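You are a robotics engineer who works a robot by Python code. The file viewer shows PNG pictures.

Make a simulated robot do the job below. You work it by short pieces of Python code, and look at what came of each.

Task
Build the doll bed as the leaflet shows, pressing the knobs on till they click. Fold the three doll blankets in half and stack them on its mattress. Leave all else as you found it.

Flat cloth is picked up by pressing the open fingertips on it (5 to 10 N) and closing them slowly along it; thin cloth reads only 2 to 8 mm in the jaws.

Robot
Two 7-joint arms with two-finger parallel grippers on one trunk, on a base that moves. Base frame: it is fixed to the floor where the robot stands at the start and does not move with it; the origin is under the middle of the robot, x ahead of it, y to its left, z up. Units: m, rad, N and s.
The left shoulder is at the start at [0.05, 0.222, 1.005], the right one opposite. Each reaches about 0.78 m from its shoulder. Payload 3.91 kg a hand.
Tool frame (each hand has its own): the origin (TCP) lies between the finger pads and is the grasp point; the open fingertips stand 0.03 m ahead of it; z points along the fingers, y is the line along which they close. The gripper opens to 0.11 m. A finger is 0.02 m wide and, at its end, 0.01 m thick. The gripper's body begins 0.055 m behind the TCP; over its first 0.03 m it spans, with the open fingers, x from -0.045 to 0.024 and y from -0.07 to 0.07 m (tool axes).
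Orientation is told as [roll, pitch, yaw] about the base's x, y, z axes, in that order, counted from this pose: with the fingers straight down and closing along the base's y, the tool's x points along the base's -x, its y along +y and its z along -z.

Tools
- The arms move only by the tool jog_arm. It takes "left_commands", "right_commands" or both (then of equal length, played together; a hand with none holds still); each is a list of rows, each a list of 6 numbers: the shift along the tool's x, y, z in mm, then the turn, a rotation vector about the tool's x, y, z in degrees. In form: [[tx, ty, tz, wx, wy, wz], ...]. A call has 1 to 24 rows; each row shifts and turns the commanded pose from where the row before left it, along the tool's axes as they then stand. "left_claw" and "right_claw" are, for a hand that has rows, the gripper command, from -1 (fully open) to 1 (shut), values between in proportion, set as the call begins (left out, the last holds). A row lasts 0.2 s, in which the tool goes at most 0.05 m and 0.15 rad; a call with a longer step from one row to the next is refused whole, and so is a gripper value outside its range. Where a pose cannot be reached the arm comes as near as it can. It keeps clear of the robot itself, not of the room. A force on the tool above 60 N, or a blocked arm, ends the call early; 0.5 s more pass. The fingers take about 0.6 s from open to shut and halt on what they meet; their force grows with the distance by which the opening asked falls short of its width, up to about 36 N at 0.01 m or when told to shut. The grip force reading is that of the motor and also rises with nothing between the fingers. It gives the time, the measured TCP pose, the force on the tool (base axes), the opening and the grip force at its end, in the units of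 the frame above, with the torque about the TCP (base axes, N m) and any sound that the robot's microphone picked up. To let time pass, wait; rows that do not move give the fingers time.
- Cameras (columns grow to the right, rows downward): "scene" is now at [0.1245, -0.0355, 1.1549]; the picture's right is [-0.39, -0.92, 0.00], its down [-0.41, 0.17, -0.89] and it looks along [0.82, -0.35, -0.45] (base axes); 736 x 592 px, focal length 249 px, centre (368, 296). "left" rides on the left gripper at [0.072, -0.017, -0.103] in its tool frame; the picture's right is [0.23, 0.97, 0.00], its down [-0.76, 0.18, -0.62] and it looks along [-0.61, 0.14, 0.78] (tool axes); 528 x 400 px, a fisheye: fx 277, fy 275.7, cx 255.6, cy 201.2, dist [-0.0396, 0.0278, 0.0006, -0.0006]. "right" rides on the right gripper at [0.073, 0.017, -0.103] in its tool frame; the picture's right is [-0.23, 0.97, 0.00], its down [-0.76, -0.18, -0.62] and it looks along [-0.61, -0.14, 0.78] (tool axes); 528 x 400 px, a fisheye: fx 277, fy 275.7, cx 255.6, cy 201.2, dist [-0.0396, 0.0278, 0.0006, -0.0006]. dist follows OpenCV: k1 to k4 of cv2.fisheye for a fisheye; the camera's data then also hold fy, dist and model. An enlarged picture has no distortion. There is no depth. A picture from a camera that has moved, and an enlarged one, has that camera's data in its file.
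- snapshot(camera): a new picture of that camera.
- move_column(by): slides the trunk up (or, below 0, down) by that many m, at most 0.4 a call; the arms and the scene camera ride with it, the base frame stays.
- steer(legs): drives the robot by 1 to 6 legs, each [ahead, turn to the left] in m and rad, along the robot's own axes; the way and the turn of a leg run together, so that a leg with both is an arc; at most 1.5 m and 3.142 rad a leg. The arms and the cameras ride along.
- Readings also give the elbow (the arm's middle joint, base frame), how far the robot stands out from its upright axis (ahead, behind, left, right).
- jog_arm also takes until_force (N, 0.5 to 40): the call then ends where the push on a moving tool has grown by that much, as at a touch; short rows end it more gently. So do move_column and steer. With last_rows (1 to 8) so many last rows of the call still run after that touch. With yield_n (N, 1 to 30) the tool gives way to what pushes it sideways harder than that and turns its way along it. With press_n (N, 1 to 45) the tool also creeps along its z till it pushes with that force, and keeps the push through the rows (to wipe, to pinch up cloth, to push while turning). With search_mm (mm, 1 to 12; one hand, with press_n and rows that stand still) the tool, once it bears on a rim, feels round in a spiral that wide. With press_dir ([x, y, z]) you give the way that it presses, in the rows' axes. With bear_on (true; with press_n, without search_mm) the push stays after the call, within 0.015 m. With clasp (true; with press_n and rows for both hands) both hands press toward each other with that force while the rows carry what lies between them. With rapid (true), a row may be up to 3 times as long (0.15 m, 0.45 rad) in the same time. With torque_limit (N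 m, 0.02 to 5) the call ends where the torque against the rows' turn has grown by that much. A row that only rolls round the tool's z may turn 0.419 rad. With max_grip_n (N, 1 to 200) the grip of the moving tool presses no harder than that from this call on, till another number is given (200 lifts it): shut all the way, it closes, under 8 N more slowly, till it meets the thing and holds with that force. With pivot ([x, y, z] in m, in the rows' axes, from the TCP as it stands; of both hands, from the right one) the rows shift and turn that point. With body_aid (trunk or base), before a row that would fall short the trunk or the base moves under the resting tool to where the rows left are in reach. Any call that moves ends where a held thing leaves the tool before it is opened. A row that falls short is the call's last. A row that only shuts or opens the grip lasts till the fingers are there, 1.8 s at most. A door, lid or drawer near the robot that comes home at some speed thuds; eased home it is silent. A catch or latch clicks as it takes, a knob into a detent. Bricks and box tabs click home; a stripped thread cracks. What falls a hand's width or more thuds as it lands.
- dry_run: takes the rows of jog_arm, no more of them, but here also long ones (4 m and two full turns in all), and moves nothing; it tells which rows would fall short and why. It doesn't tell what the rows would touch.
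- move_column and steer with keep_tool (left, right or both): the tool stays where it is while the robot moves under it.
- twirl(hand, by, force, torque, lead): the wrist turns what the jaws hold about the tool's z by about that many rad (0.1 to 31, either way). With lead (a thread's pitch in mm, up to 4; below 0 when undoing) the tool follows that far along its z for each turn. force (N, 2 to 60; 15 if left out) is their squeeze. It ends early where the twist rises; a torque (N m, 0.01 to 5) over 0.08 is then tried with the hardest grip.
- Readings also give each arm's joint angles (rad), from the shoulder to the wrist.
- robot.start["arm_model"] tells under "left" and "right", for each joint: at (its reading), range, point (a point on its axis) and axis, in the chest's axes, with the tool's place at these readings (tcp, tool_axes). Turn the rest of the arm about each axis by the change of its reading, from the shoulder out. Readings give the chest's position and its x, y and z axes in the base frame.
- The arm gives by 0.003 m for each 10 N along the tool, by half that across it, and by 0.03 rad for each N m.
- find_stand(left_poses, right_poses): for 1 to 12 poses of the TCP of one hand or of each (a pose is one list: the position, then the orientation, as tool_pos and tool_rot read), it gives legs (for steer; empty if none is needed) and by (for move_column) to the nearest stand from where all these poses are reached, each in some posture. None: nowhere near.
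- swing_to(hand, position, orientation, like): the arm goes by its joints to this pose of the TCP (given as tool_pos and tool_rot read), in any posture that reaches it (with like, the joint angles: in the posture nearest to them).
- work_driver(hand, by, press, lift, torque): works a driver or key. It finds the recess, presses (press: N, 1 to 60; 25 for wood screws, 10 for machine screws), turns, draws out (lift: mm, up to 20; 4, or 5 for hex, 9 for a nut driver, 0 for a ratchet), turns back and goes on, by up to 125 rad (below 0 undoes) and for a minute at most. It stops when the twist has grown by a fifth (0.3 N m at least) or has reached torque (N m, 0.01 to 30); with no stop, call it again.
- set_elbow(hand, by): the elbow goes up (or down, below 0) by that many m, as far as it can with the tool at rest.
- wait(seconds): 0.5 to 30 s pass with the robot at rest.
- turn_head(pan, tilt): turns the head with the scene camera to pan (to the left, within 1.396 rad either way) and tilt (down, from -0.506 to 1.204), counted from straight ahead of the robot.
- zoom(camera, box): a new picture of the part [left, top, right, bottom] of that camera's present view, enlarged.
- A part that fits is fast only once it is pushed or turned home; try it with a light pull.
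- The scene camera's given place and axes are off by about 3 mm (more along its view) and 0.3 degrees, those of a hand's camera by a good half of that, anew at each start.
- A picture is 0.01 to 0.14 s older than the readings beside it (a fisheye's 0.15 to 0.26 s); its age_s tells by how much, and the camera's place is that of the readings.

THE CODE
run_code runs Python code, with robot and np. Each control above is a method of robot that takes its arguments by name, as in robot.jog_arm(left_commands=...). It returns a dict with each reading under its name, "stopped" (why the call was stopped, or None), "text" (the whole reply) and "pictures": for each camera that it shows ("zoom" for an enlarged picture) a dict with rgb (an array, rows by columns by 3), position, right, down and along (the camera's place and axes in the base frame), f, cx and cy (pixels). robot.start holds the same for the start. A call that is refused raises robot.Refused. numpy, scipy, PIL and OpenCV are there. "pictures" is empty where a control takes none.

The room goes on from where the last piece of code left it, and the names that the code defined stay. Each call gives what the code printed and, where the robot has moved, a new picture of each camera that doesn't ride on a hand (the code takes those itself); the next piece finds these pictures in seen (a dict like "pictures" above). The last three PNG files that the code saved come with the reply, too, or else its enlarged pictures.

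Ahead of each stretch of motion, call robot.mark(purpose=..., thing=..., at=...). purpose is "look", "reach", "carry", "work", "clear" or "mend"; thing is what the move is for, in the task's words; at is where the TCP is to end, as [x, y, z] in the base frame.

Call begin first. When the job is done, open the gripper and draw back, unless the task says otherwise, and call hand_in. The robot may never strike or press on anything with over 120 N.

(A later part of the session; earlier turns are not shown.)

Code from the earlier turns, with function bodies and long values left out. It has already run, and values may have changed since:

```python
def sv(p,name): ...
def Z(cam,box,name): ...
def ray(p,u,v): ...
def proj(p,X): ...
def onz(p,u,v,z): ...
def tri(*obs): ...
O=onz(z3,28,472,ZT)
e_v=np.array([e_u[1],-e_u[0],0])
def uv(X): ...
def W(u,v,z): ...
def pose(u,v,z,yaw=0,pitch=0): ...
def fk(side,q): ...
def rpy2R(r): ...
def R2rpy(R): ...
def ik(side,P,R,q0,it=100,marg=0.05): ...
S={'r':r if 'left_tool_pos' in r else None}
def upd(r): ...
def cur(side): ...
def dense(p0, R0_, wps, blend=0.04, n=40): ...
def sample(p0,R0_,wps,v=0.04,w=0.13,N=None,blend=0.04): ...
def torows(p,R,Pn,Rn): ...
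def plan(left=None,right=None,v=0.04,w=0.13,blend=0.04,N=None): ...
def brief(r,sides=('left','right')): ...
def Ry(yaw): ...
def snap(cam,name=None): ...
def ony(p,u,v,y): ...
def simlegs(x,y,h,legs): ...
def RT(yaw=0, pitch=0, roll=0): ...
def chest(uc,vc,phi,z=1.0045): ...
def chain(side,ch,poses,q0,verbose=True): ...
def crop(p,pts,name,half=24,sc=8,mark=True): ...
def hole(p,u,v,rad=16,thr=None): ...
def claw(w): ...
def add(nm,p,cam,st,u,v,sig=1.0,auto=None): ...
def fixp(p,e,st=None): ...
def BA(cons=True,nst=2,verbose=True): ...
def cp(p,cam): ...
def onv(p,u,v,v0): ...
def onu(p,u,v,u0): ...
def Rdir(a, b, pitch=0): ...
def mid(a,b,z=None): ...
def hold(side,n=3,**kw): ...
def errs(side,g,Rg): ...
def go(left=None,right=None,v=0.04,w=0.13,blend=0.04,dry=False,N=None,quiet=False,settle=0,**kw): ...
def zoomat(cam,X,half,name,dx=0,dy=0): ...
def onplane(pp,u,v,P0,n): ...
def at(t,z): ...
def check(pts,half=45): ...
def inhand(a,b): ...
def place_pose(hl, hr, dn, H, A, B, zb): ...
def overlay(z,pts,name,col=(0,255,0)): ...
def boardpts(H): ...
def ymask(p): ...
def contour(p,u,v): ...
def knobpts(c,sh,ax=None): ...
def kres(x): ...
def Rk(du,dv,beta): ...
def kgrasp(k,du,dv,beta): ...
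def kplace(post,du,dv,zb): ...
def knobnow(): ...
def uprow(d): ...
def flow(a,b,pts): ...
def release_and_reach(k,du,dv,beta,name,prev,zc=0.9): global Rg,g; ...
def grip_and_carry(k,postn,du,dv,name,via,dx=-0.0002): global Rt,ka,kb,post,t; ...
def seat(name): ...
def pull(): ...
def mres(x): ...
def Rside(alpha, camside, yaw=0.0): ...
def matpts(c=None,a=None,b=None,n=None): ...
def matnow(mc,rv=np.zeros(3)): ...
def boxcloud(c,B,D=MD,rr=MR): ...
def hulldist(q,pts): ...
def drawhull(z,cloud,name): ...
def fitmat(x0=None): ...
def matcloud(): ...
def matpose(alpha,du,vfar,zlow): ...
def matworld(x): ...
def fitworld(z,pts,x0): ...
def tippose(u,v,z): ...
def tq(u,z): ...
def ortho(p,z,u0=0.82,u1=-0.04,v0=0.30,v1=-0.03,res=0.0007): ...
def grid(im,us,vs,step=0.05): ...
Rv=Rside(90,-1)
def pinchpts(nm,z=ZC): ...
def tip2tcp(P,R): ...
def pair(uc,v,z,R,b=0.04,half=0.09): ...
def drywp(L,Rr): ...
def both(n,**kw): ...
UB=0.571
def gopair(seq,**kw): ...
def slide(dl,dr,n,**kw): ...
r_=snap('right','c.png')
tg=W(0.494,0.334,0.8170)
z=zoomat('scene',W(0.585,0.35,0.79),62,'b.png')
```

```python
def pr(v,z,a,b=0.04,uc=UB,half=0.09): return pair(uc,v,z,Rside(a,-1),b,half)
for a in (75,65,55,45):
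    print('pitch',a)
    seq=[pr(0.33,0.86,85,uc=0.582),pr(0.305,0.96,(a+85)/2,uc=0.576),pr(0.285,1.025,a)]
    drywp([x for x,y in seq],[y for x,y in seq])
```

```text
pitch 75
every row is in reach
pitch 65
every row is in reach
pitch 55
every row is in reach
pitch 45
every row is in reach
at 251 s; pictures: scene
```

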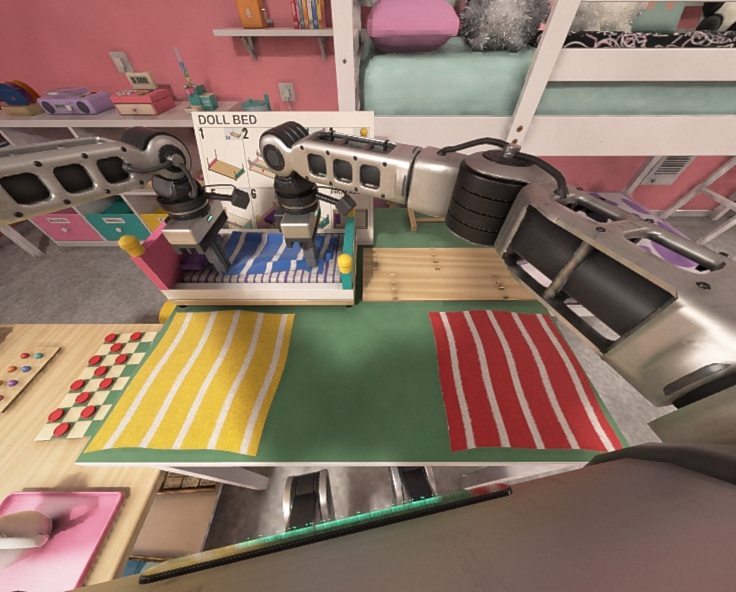

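```python
def pr2(v,z,a,b=0.04,uc=UB,half=0.09,dzr=0.0,dvr=0.0):
    R=Rside(a,-1)
    return (tip2tcp(W(uc+half,v,z),R),R,b),(tip2tcp(W(uc-half,v+dvr,z+dzr),R),R,b)
seq=[pr2(0.322,0.85,87,uc=0.582,dvr=0.010,dzr=-0.004),pr2(0.305,0.96,76,uc=0.574,dzr=-0.010),pr2(0.288,1.022,70,uc=0.568,dzr=-0.012)]
rest=[pr2(0.36,0.955,70,uc=0.568),pr2(0.445,0.875,70,uc=0.568),pr2(0.39,0.845,75,uc=0.568),pr2(0.33,0.79,80,uc=0.568)]
drywp([x for x,y in seq+rest],[y for x,y in seq+rest])
robot.mark(purpose='mend',thing='blue doll blanket',at=[float(x) for x in seq[-1][0][0]])
r=gopair(seq,v=0.022,settle=5)
z=zoomat('scene',W(0.57,0.29,0.90),100,'a.png')
l=snap('left','b.png'); r_=snap('right','c.png')
```

```text
every row is in reach
t 255.5 stopped: None
  left uv [0.6591 0.2781 1.0465] rot [-0.344  0.005 -0.192] F [-0.8, 0.1, -0.4] T [0.16, 0.08, 0.05] w 0.0019 gf 35.8 q [2.079, 0.777, -1.587, 1.592, -1.403, 1.621, -0.915]
  right uv [0.4793 0.2778 1.0357] rot [-0.347  0.003 -0.19 ] F [0.8, -3.1, 0.2] T [0.48, 0.03, -0.1] w 0.0024 gf 28.9 q [1.97, 0.066, -1.421, 1.337, 1.574, -1.794, -0.134]
  >> left joints allow a turn about the tool's z of: [2.094, -4.189]
  >> right joints allow a turn about the tool's z of: [3.142, -2.793]
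  >> stops so far: 1
at 256 s; pictures: scene, a.png, b.png, c.png
```

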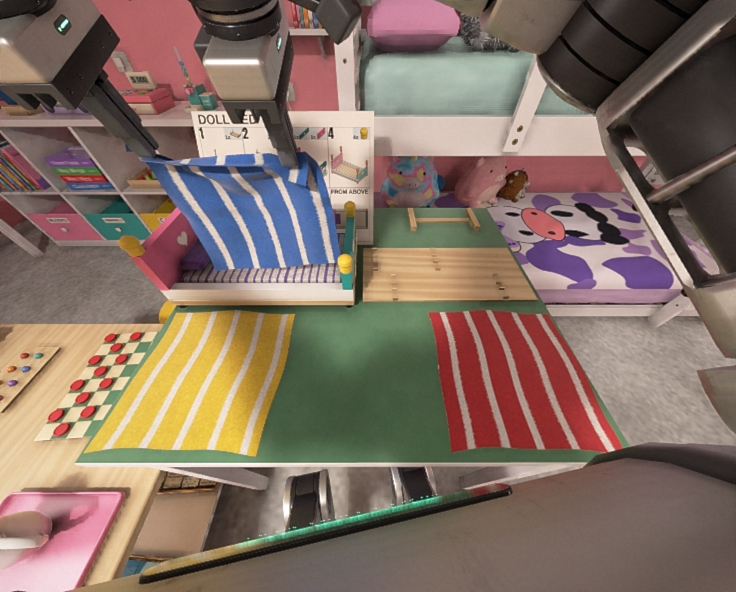

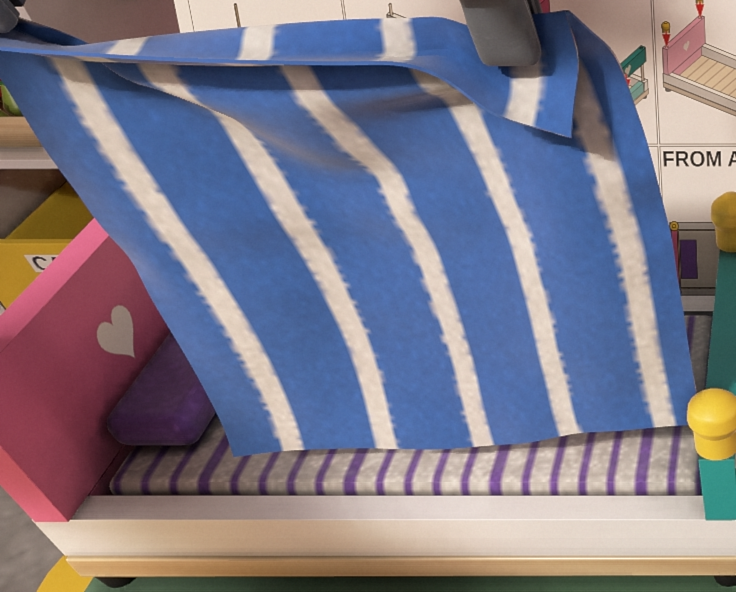

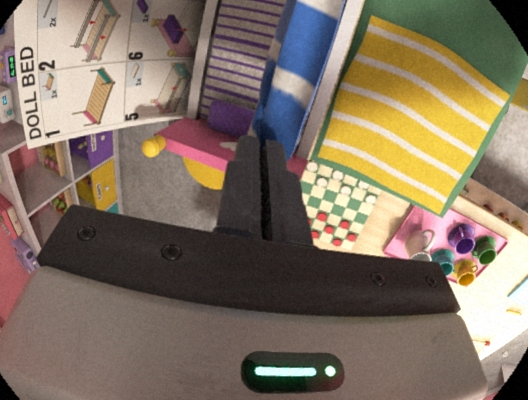

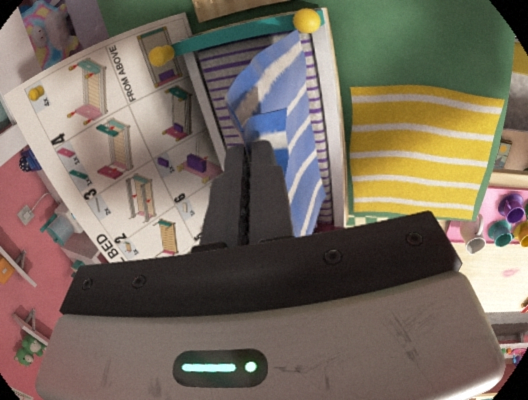

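```python
def onv(p,x,y,v):
    o,d=ray(p,x,y); t=(v-(o-O)@e_v)/(d@e_v); return uv(o+d*t)
for q in [(233,456),(292,451),(386,447),(482,446),(568,433),(660,426)]:
    print(q,uv(onz(z,*q,0.783)),onv(z,*q,0.29),onv(z,*q,0.30))
zr=Z('right',[220,0,360,140],'a.png')
zl=Z('left',[220,0,380,160],'b.png')
```

```text
(233, 456) [0.6939 0.3094 0.783 ] [0.6774 0.29   0.8015] [0.6859 0.3    0.792 ]
(292, 451) [0.6623 0.3135 0.783 ] [0.6445 0.29   0.8051] [0.6521 0.3    0.7957]
(386, 447) [0.6104 0.3168 0.783 ] [0.5939 0.29   0.808 ] [0.6    0.3    0.7987]
(482, 446) [0.5563 0.3177 0.783 ] [0.5432 0.29   0.8087] [0.548  0.3    0.7994]
(568, 433) [0.5094 0.3286 0.783 ] [0.4964 0.29   0.8179] [0.4997 0.3    0.8088]
(660, 426) [0.4573 0.3346 0.783 ] [0.4482 0.29   0.8227] [0.4502 0.3    0.8138]
at 257 s; pictures: a.png, b.png
```

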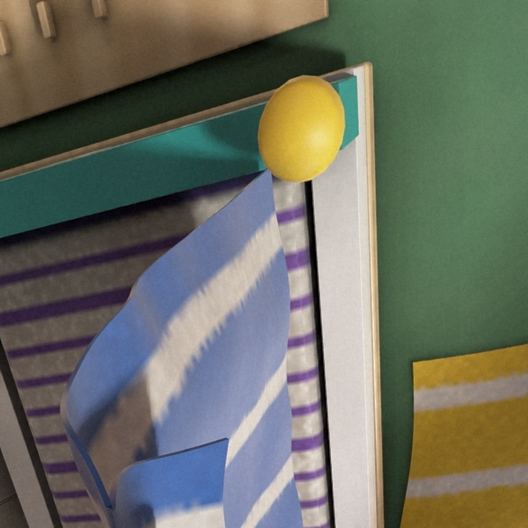

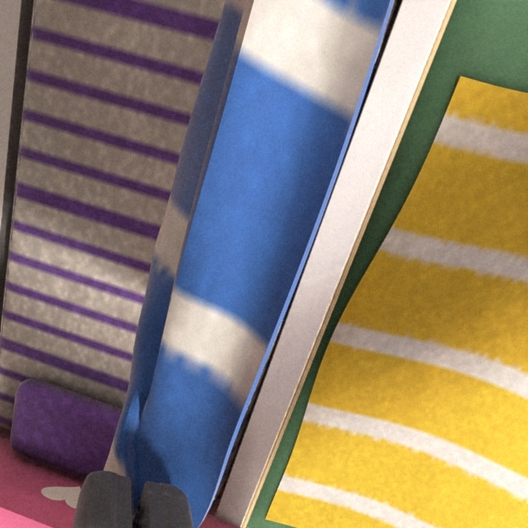

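```python
for a,b in [((660,426),(278,225)),((568,433),(289,372)),((482,446),(292,468)),((697,424),(270,171))]:
    X,e=tri((z,*a),(zr,*b)); print(uv(X),e)
X,e=tri((z,572,136),(zr,228,438)); print('flap corner',uv(X),e)
```

```text
[0.4473 0.2929 0.8201] [0.0015, 0.0015]
[0.4994 0.2958 0.8128] [0.0011, 0.0011]
[0.5495 0.3022 0.7975] [0.0005, 0.0005]
[0.4294 0.2939 0.8206] [0.0003, 0.0003]
flap corner [0.4619 0.2735 0.9807] [0.0008, 0.0008]
at 257 s; pictures: none, as the robot has not moved
```

```python
seq=[pr2(0.296,1.008,70,0.01,uc=0.568,dzr=-0.027),pr2(0.355,0.957,70,uc=0.568,dzr=-0.027),pr2(0.415,0.900,70,uc=0.568,dzr=-0.027)]
drywp([x for x,y in seq],[y for x,y in seq])
robot.mark(purpose='mend',thing='blue doll blanket',at=[float(x) for x in seq[-1][0][0]])
r=gopair(seq,v=0.012,settle=3)
z=zoomat('scene',W(0.57,0.36,0.83),70,'a.png')
l=snap('left','b.png'); r_=snap('right','c.png')
```

```text
every row is in reach
t 261.2 stopped: None
  left uv [0.6581 0.405  0.9285] rot [-0.353 -0.002 -0.194] F [0.5, -1.3, 0.0] T [0.18, 0.34, 0.09] w 0.0019 gf 35.6 q [1.794, 0.499, -1.66, 1.119, -1.555, 1.356, -1.121]
  right uv [0.4776 0.404  0.9013] rot [-0.353  0.003 -0.188] F [-0.5, 0.1, 0.2] T [-0.06, -0.05, 0.15] w 0.0024 gf 28.7 q [1.714, 0.003, -1.59, 0.958, 1.379, -1.489, -0.436]
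  >> left joints allow a turn about the tool's z of: [1.745, -4.014]
  >> right joints allow a turn about the tool's z of: [3.491, -2.443]
  >> stops so far: 1
at 261 s; pictures: scene, a.png, b.png, c.png
```

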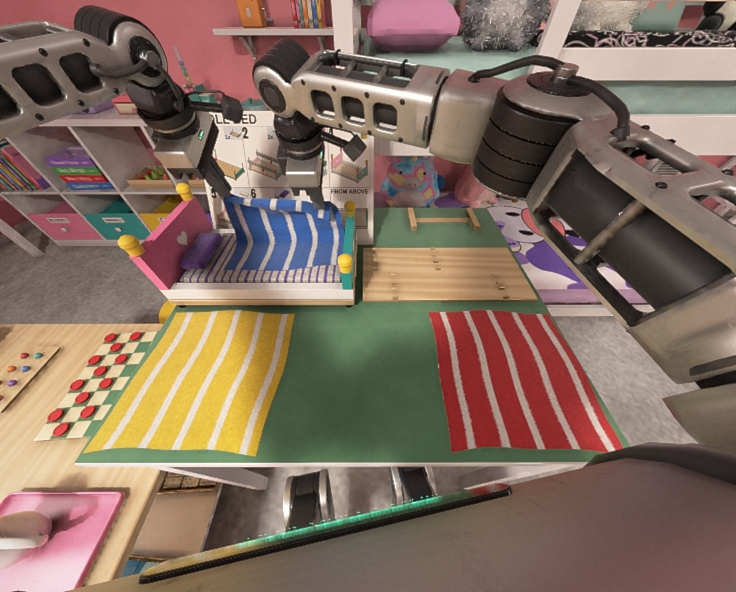

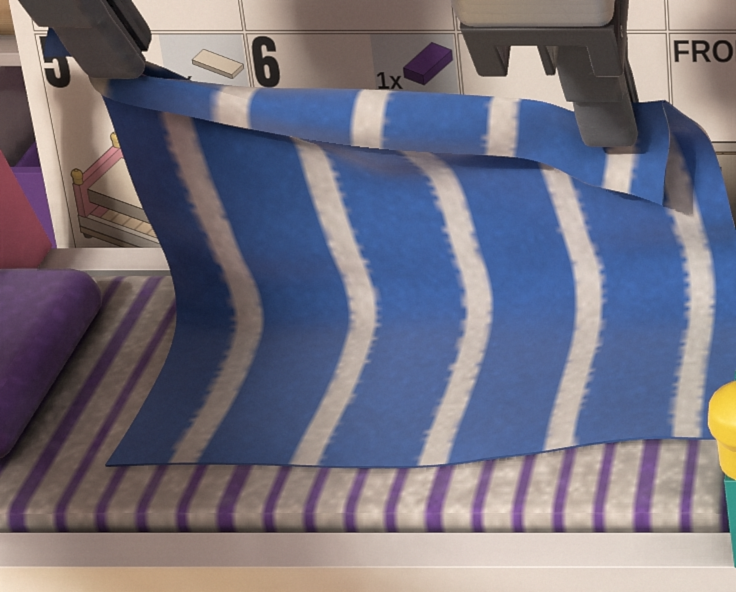

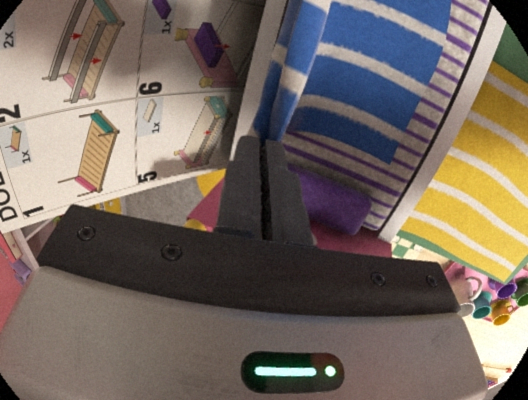

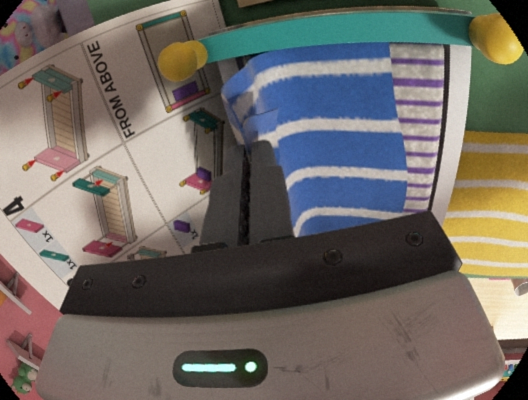

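```python
for q in [(107,465),(186,462),(307,466),(432,465),(560,450),(686,438),(176,315),(170,270)]:
    print(q,uv(onz(z,*q,0.783)))
zr=Z('right',[200,10,460,230],'a.png')
zl=Z('left',[230,0,490,220],'b.png')
for q in [(388,44),(392,70),(400,122),(406,175)]: print('r',uv(onz(r_,*q,0.783)))
for q in [(392,163),(447,14)]: print('l',uv(onz(cp(l,'left'),*q,0.783)))
```

```text
(107, 465) [0.6773 0.3156 0.783 ]
(186, 462) [0.6467 0.3174 0.783 ]
(307, 466) [0.5982 0.3151 0.783 ]
(432, 465) [0.549  0.3157 0.783 ]
(560, 450) [0.4998 0.3244 0.783 ]
(686, 438) [0.4502 0.3316 0.783 ]
(176, 315) [0.6838 0.4126 0.783 ]
(170, 270) [0.6984 0.4466 0.783 ]
r [0.4355 0.3353 0.783 ]
r [0.4555 0.3337 0.783 ]
r [0.4985 0.328  0.783 ]
r [0.5499 0.3197 0.783 ]
l [0.6752 0.3155 0.783 ]
l [0.5257 0.3226 0.783 ]
at 261 s; pictures: a.png, b.png
```

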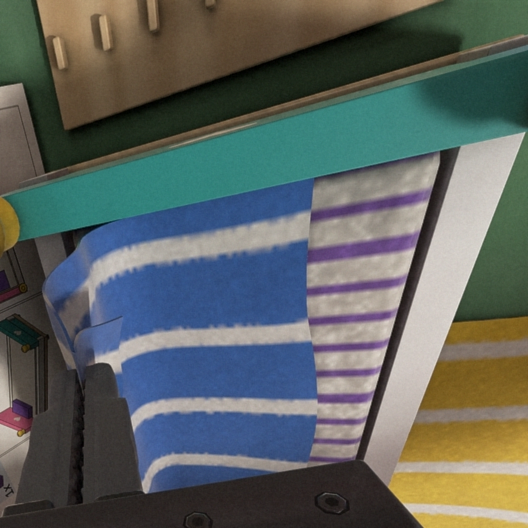

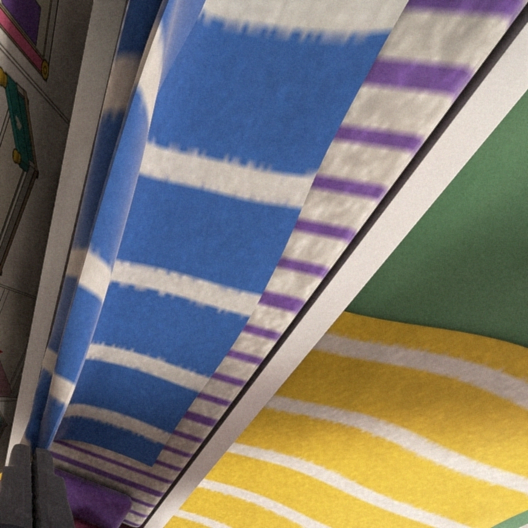

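```python
def lr(L,Rr,a,b=0.03):
    R=Rside(a,-1); return (tip2tcp(W(*L),R),R,b),(tip2tcp(W(*Rr),R),R,b)
seq=[lr((0.653,0.384,0.862),(0.474,0.389,0.848),78),lr((0.648,0.354,0.822),(0.470,0.368,0.818),87,0.015),lr((0.646,0.340,0.789),(0.469,0.373,0.789),88)]
drywp([x for x,y in seq],[y for x,y in seq])
robot.mark(purpose='mend',thing='blue doll blanket',at=[float(x) for x in seq[-1][0][0]])
r=gopair(seq,v=0.012,settle=3)
z=zoomat('scene',W(0.57,0.36,0.80),62,'a.png')
l=snap('left','b.png'); r_=snap('right','c.png')
```

```text
every row is in reach
t 264.5 stopped: None
  left uv [0.6451 0.3394 0.8216] rot [-0.04   0.003 -0.19 ] F [-2.2, 0.7, 5.6] T [-0.09, 0.05, 0.0] w 0.0019 gf 36.2 q [1.656, 0.525, -1.742, 1.232, -1.475, 1.44, -1.051]
  right uv [0.4694 0.3721 0.8197] rot [-0.035 -0.005 -0.194] F [0.7, -0.9, 3.4] T [0.03, -0.09, -0.02] w 0.0024 gf 29.3 q [1.541, -0.016, -1.538, 0.84, 1.497, -1.553, -0.538]
  >> left joints allow a turn about the tool's z of: [1.92, -4.014]
  >> right joints allow a turn about the tool's z of: [3.491, -2.443]
  >> stops so far: 1
at 265 s; pictures: scene, a.png, b.png, c.png
```

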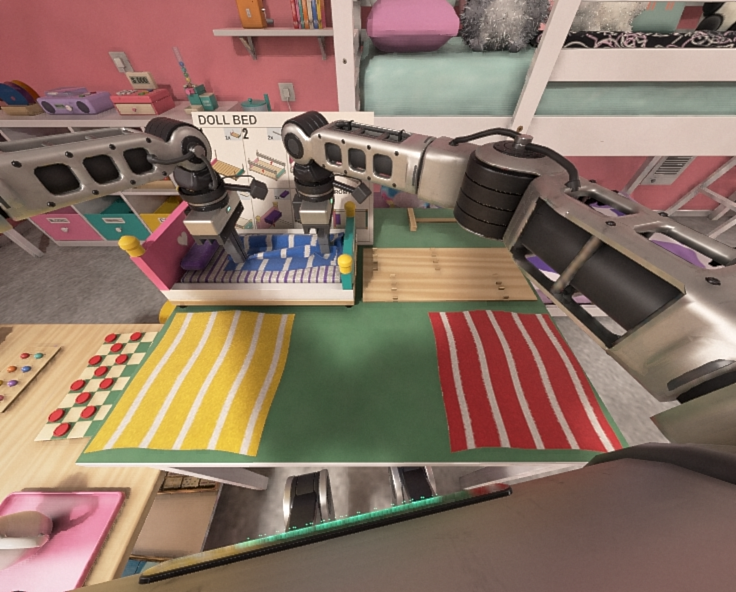

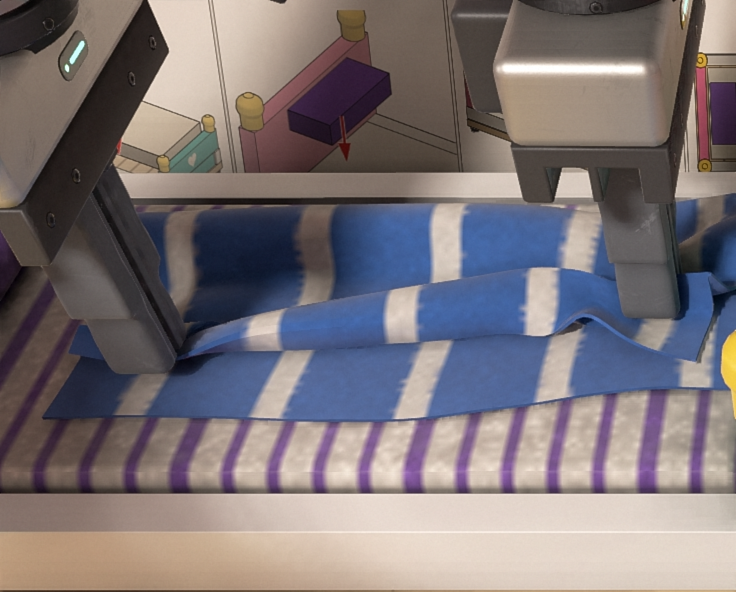

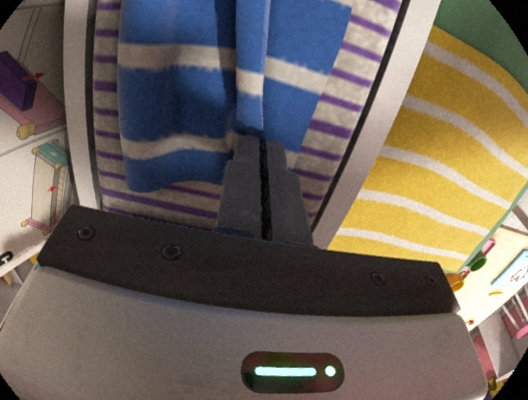

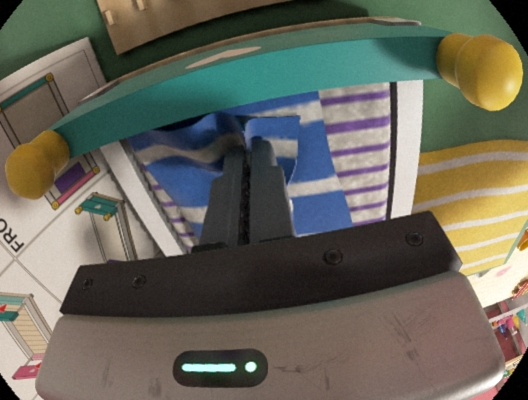

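```python
for q in [(45,417),(250,419),(420,418),(555,400),(695,387)]:
    print('bottom',q,uv(onz(z,*q,0.783)))
for q in [(72,355),(180,358),(262,350),(400,343),(540,334),(700,360)]:
    print('top',q,uv(onz(z,*q,0.786)))
zl=Z('left',[100,0,380,220],'b.png')
zr=Z('right',[110,70,370,260],'c.png')
```

```text
bottom (45, 417) [0.6778 0.316  0.783 ]
bottom (250, 419) [0.6054 0.315  0.783 ]
bottom (420, 418) [0.5458 0.3155 0.783 ]
bottom (555, 400) [0.4998 0.3248 0.783 ]
bottom (695, 387) [0.4507 0.3317 0.783 ]
top (72, 355) [0.678  0.3456 0.786 ]
top (180, 358) [0.6382 0.3439 0.786 ]
top (262, 350) [0.6098 0.3484 0.786 ]
top (400, 343) [0.5603 0.3523 0.786 ]
top (540, 334) [0.5099 0.3573 0.786 ]
top (700, 360) [0.4496 0.3428 0.786 ]
at 265 s; pictures: b.png, c.png
```

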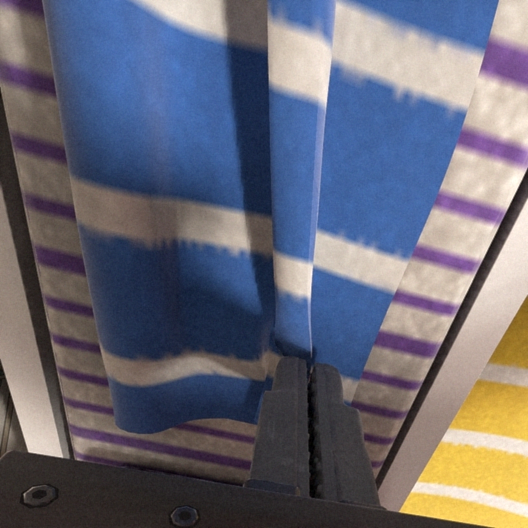

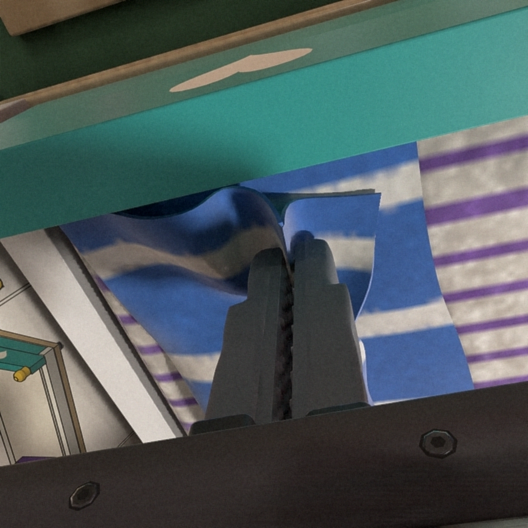

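```python
seq=[lr((0.646,0.339,0.793),(0.470,0.371,0.793),88,0.002)]
robot.mark(purpose='clear',thing='blue doll blanket',at=[float(x) for x in W(0.646,0.33,0.875)])
r=gopair(seq,v=0.002,settle=2,left_claw=claw(0.04),right_claw=claw(0.04),quiet=True)
seq=[lr((0.646,0.330,0.845),(0.474,0.355,0.845),88)]
r=gopair(seq,v=0.02,settle=4)
z=zoomat('scene',W(0.57,0.36,0.80),62,'a.png')
l=snap('left','b.png'); r_=snap('right','c.png')
```

```text
t 268.8 stopped: None
  left uv [0.6457 0.3293 0.8752] rot [-0.038 -0.002 -0.19 ] F [0.6, -0.7, 0.1] T [0.09, 0.15, 0.05] w 0.0401 gf 0.0 q [1.747, 0.555, -1.703, 1.283, -1.436, 1.545, -1.03]
  right uv [0.4743 0.3531 0.8751] rot [-0.035  0.005 -0.187] F [1.0, -1.2, 0.4] T [0.04, 0.25, 0.05] w 0.0403 gf 0.0 q [1.625, 0.0, -1.48, 0.932, 1.525, -1.665, -0.469]
  >> left joints allow a turn about the tool's z of: [1.92, -4.014]
  >> right joints allow a turn about the tool's z of: [3.491, -2.443]
  >> stops so far: 1
at 269 s; pictures: scene, a.png, b.png, c.png
```

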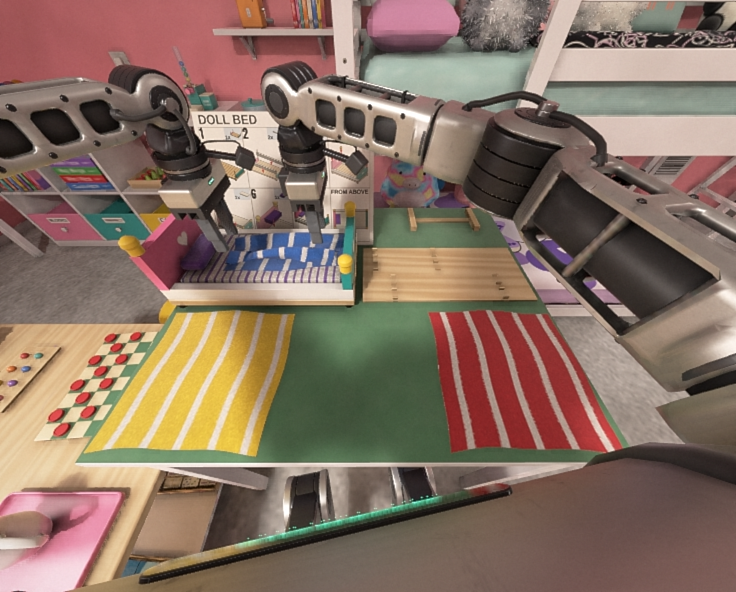

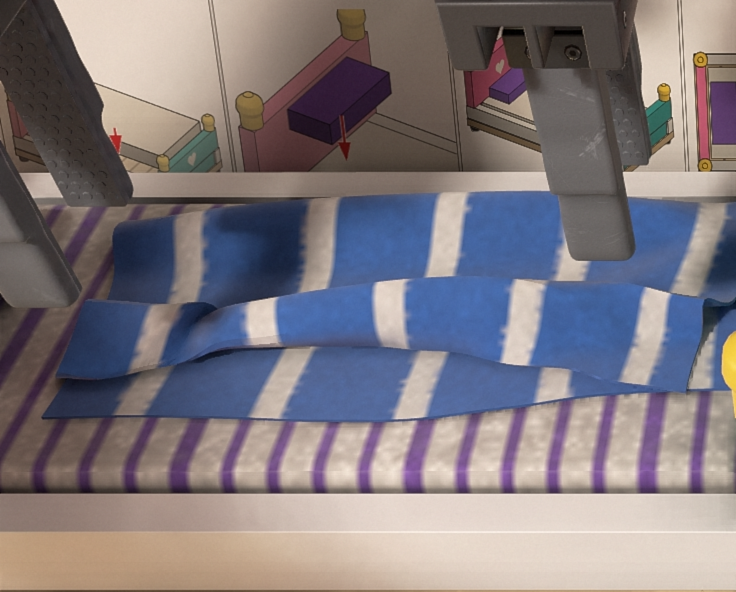

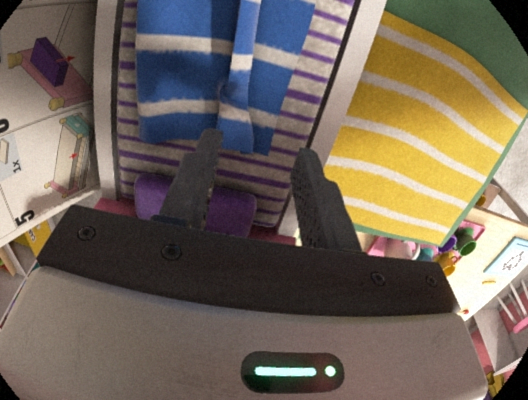

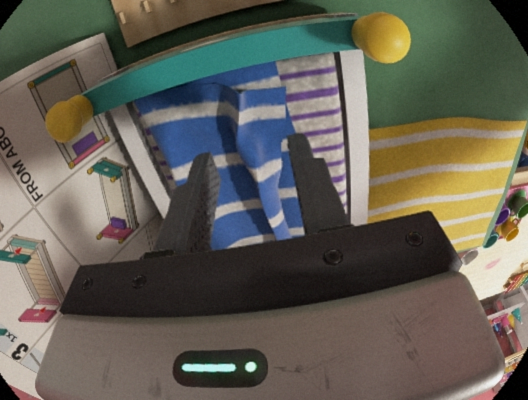

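```python
zl=cp(Z('left',[140,0,320,180],'b.png'),'left')
zr=Z('right',[140,50,340,250],'c.png')
z=zoomat('scene',W(0.56,0.36,0.79),52,'a.png')
```

```text
at 269 s; pictures: b.png, c.png, a.png
```

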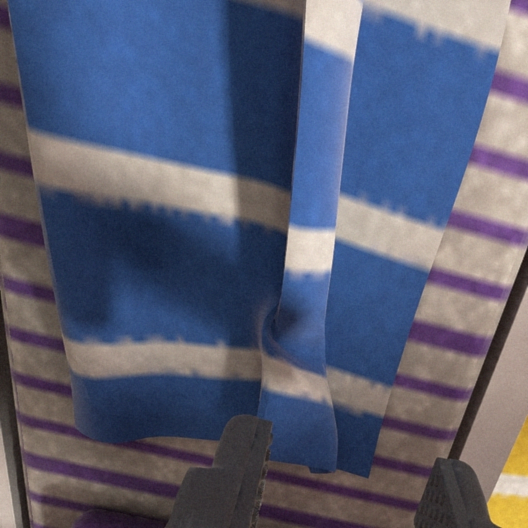

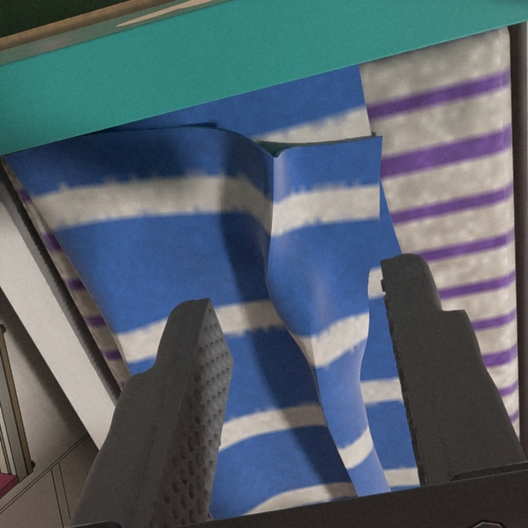

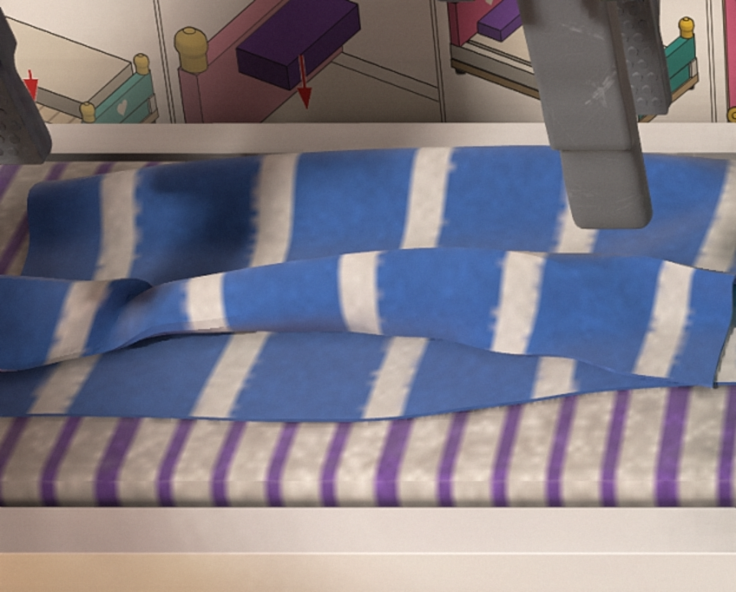

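```python
for n,a,pic,b in [('h1',(65,360),zl,(328,390)),('a1',(88,282),zl,(265,365)),('h2',(207,331),zl,(333,250)),('a2',(205,277),zl,(287,248)),('h3',(365,333),zl,(357,30)),('a3',(360,253),zl,(304,20)),
                  ('h3',(365,333),zr,(370,445)),('a3',(360,253),zr,(345,458)),('h4',(511,352),zr,(368,328)),('a4',(523,252),zr,(312,352)),('h5',(655,378),zr,(380,202)),('a5',(680,263),zr,(274,215)),('corner',(714,385),zr,(382,137)),
                  ('fold2',(283,155),zl,(35,160)),('fold1',(120,171),zl,(70,358))]:
    X,e=tri((z,*a),(pic,*b)); print(n,uv(X),e)
```

```text
h1 [0.6491 0.3381 0.7851] [0.0004, 0.0004]
a1 [0.6424 0.3587 0.7982] [0.0018, 0.0018]
h2 [0.6067 0.3455 0.7903] [0.0004, 0.0004]
a2 [0.6073 0.3575 0.8011] [0.0003, 0.0003]
h3 [0.5605 0.3498 0.7863] [0.001, 0.001]
a3 [0.5614 0.3615 0.8065] [0.0011, 0.0011]
h3 [0.5656 0.3515 0.7891] [0.0055, 0.0055]
a3 [0.5606 0.3616 0.8073] [0.0004, 0.0004]
h4 [0.5182 0.3447 0.7837] [0.0018, 0.0018]
a4 [0.512  0.3636 0.8058] [0.0002, 0.0002]
h5 [0.4733 0.3334 0.7829] [0.0018, 0.0018]
a5 [0.4655 0.3649 0.8007] [0.0002, 0.0002]
corner [0.4546 0.3299 0.7828] [0.0011, 0.0011]
fold2 [0.6028 0.4252 0.7974] [0.0002, 0.0002]
fold1 [0.6551 0.4203 0.7946] [0.0005, 0.0005]
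at 269 s; pictures: none, as the robot has not moved
```

```python
Lw=[(tip2tcp(W(0.63,0.335,0.845),Rv),Rv,0.02),(tip2tcp(W(0.582,0.349,0.822),Rv),Rv)]
Rw=[(tip2tcp(W(0.474,0.30,0.89),Rv),Rv,0.04),(tip2tcp(W(0.47,0.13,0.86),Rv),Rv)]
go(left=Lw,right=Rw,dry=True)
robot.mark(purpose='mend',thing='blue doll blanket',at=[float(x) for x in W(0.582,0.363,0.816)])
# right hand starts first so that the left hand's camera has room
c=plan(Lw,Rw,0.03,0.13,0.04,None)
n=len(c['left_commands']); print(n)
Lrows=plan(Lw,None,0.018,0.13,0.02,None)['left_commands']; Rrows=plan(None,Rw,0.035,0.13,0.04,None)['right_commands']
print(len(Lrows),len(Rrows))
```

```text
8 rows; every row is in reach
10
6 9
at 269 s; pictures: scene
```

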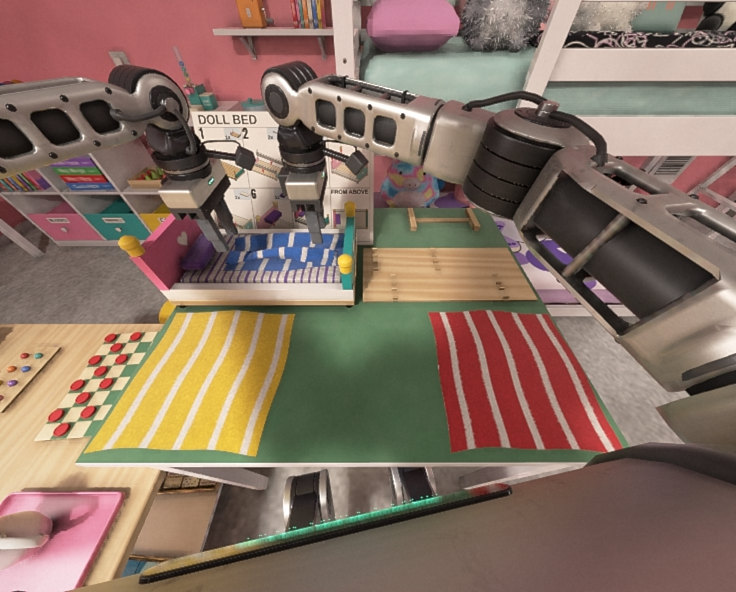

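```python
Lr=[[0.]*6]*4+Lrows; Rr_=Rrows+[[0.]*6]*(len(Lr)-len(Rrows))
r=upd(robot.jog_arm(left_commands=Lr,right_commands=Rr_,left_claw=claw(0.002),right_claw=claw(0.036),max_grip_n=30)); brief(r)
r=go(left=[(tip2tcp(W(0.582,0.354,0.802),Rv),Rv,0.005),(tip2tcp(W(0.582,0.363,0.7855),Rv),Rv)],v=0.005,until_force=9,settle=2)
z=zoomat('scene',W(0.56,0.36,0.79),52,'a.png')
zl=cp(Z('left',[120,0,400,220],'b.png'),'left')
```

```text
t 271.3 stopped: None
  left uv [0.5819 0.3483 0.8518] rot [ 0.003  0.    -0.189] F [0.1, -0.7, 1.1] T [0.07, 0.19, 0.12] w 0.0 gf 0.0 q [1.696, 0.353, -1.702, 1.131, -1.424, 1.546, -0.977]
  right uv [0.4687 0.1306 0.89  ] rot [ 0.    -0.004 -0.187] F [-0.5, -2.3, 1.5] T [0.25, 0.05, -0.18] w 0.0365 gf 0.1 q [1.646, 0.119, -1.419, 1.84, 1.686, -1.702, 0.335]
  >> left joints allow a turn about the tool's z of: [1.92, -4.014]
  >> right joints allow a turn about the tool's z of: [2.618, -3.316]
  >> stops so far: 1
t 273.8 stopped: None
  left uv [0.5814 0.3635 0.816 ] rot [ 0.005  0.    -0.189] F [-0.8, 0.0, 2.8] T [0.06, -0.03, 0.09] w 0.0 gf 0.2 q [1.628, 0.297, -1.719, 1.018, -1.452, 1.492, -1.031]
  >> left joints allow a turn about the tool's z of: [1.92, -4.014]
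  >> stops so far: 1
at 274 s; pictures: scene, a.png, b.png
```

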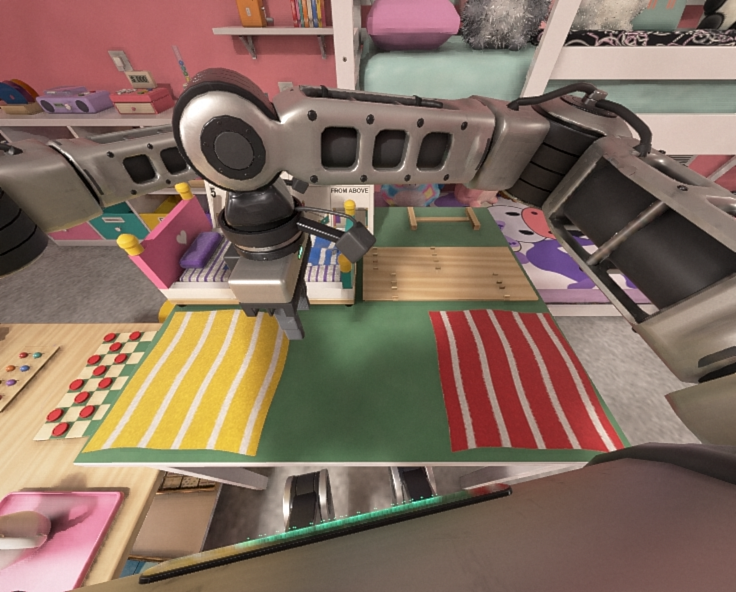

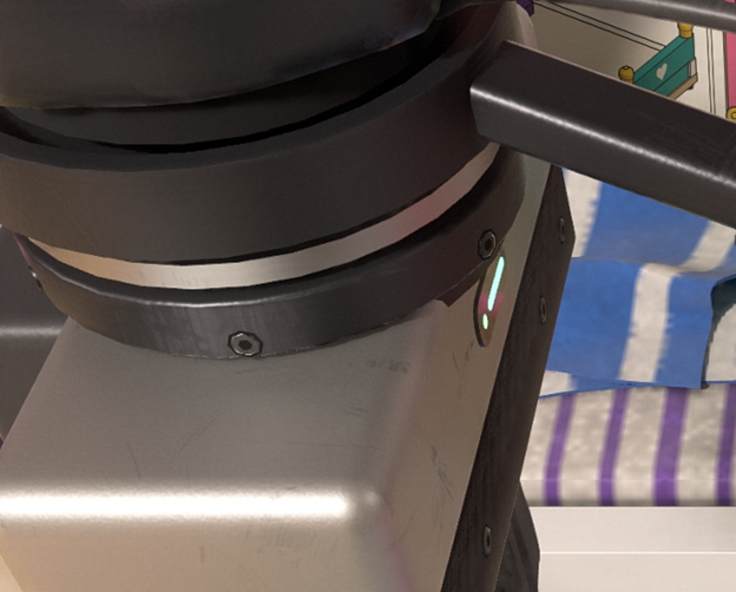

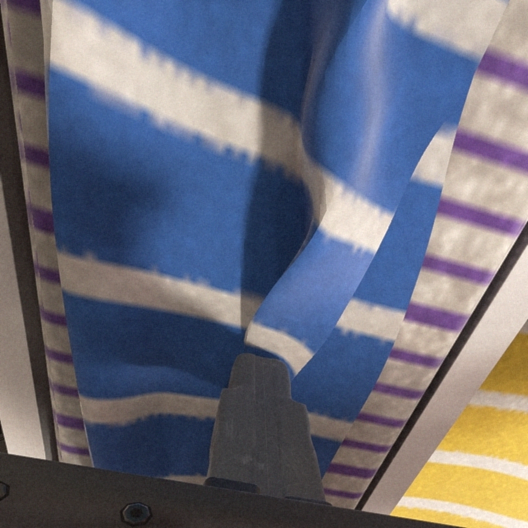

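```python
def stroke(side,d,n,f=5,pre=2):
    p,R=cur(side); x=R.T@d*1000/n
    r=upd(robot.jog_arm(**{side+'_commands':[[0]*6]*pre+[[float(x[0]),float(x[1]),float(x[2]),0,0,0]]*n+[[0]*6]*2},press_n=f)); brief(r,[side]); return r
robot.mark(purpose='mend',thing='blue doll blanket',at=[float(x) for x in W(0.582,0.3295,0.815)])
r=stroke('left',-0.034*e_v,7)
zl=cp(Z('left',[80,0,400,240],'b.png'),'left')
```

```text
t 276.4 stopped: None
  left uv [0.5816 0.3303 0.8155] rot [-0.007  0.    -0.189] F [-1.5, -2.5, 5.1] T [0.02, -0.02, 0.12] w 0.0 gf 0.0 q [1.644, 0.417, -1.723, 1.271, -1.475, 1.468, -0.902]
  >> left joints allow a turn about the tool's z of: [2.094, -3.84]
  >> stops so far: 1
at 276 s; pictures: scene, b.png
```

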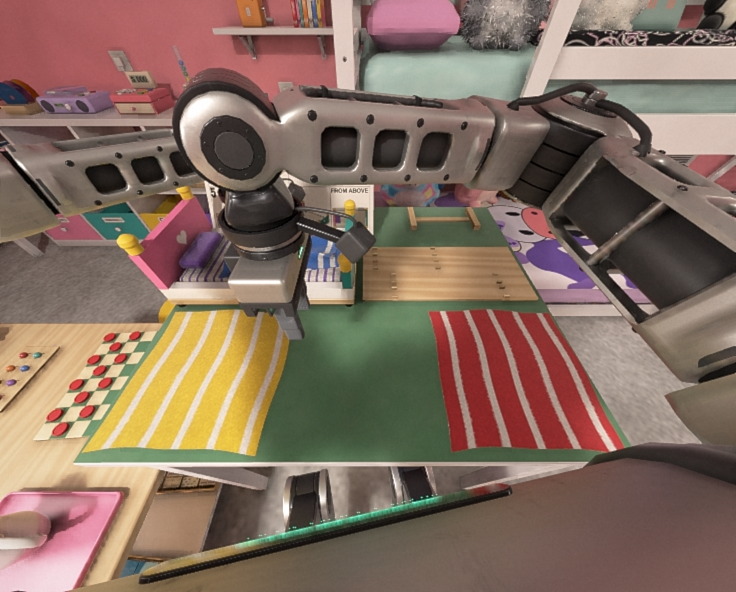

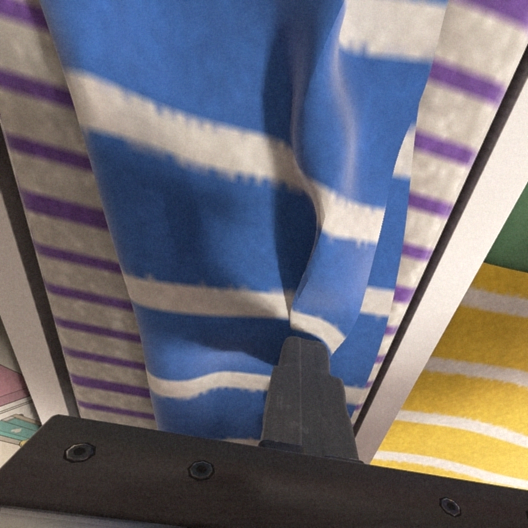

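```python
for n,q,h in [('bot',(445,5),.783),('bot',(416,122),.783),('bot',(410,180),.783),('bot',(391,303),.783),('bot',(366,395),.783),('top',(385,210),.784),('top',(360,300),.784),('top',(340,352),.784),('fold',(75,100),.79),('fold',(130,295),.79),('fold',(152,390),.79)]:
    print(n,uv(onz(zl,*q,h)))
l=snap('left','b.png'); r_=snap('right','c.png')
```

```text
bot [0.4689 0.3173 0.783 ]
bot [0.4922 0.3143 0.783 ]
bot [0.5063 0.3095 0.783 ]
bot [0.5478 0.2984 0.783 ]
bot [0.5968 0.2912 0.783 ]
top [0.5165 0.3147 0.784 ]
top [0.5494 0.3122 0.784 ]
top [0.5751 0.3129 0.784 ]
fold [0.5116 0.4161 0.79  ]
fold [0.5675 0.4062 0.79  ]
fold [0.6148 0.4004 0.79  ]
at 276 s; pictures: b.png, c.png
```

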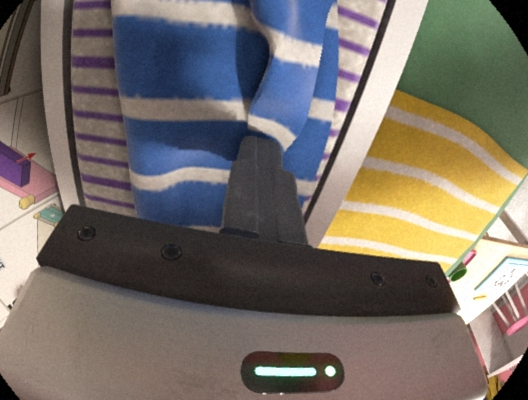

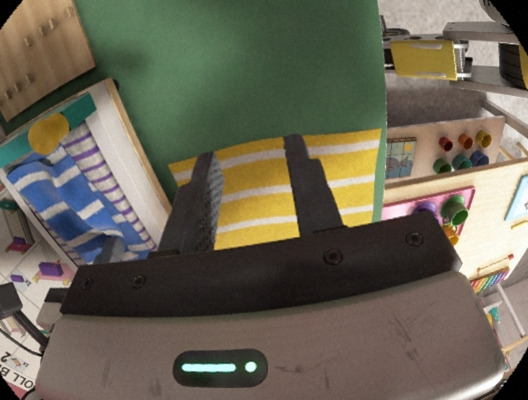

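```python
robot.mark(purpose='clear',thing='blue doll blanket',at=[float(x) for x in W(0.63,0.325,0.90)])
r=go(left=[(tip2tcp(W(0.584,0.330,0.82),Rv),Rv,0.02),(tip2tcp(W(0.62,0.325,0.87),Rv),Rv)],v=0.022,settle=3)
hold_=None
l=cp(snap('left','a.png'),'left'); zl=cp(Z('left',[90,0,370,240],'b.png'),'left'); zr=Z('right',[0,120,190,310],'c.png')
```

```text
t 278.3 stopped: None
  left uv [0.6202 0.3243 0.8974] rot [ 0.007  0.    -0.19 ] F [-0.6, -0.9, 0.7] T [0.05, 0.07, 0.08] w 0.0 gf 0.0 q [1.773, 0.492, -1.663, 1.253, -1.398, 1.637, -0.988]
  >> left joints allow a turn about the tool's z of: [1.92, -4.014]
  >> stops so far: 1
at 278 s; pictures: scene, a.png, b.png, c.png
```

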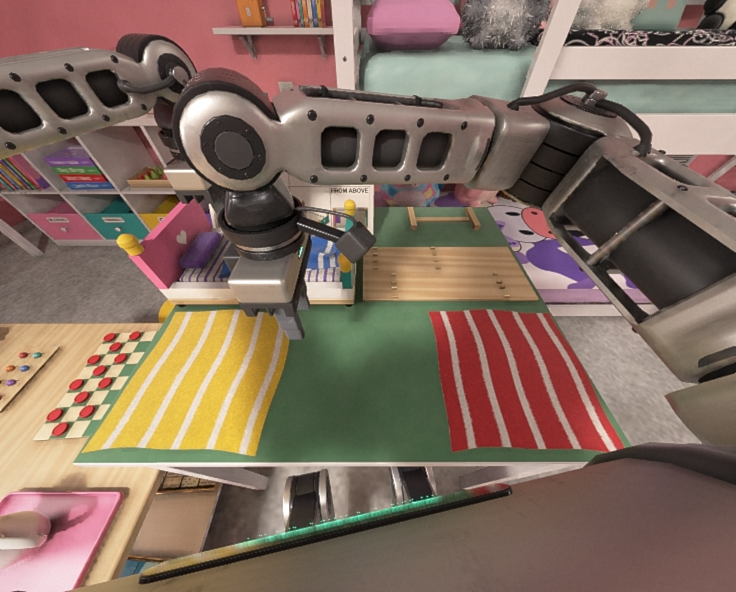

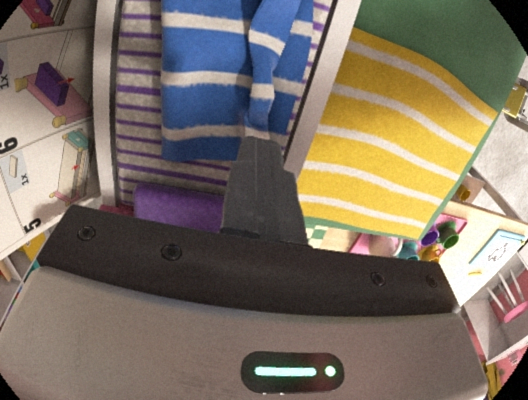

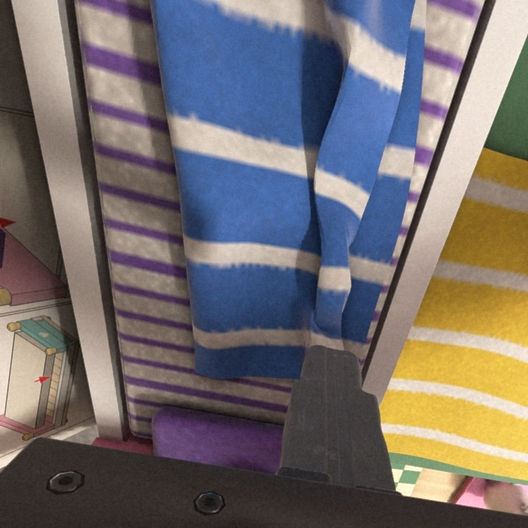

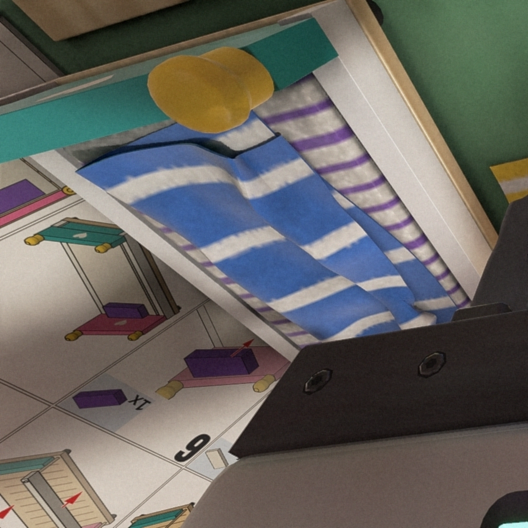

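```python
zl=cp(Z('left',[220,0,350,150],'b.png'),'left'); zr=Z('right',[60,165,170,275],'c.png')
```

```text
at 278 s; pictures: b.png, c.png
```

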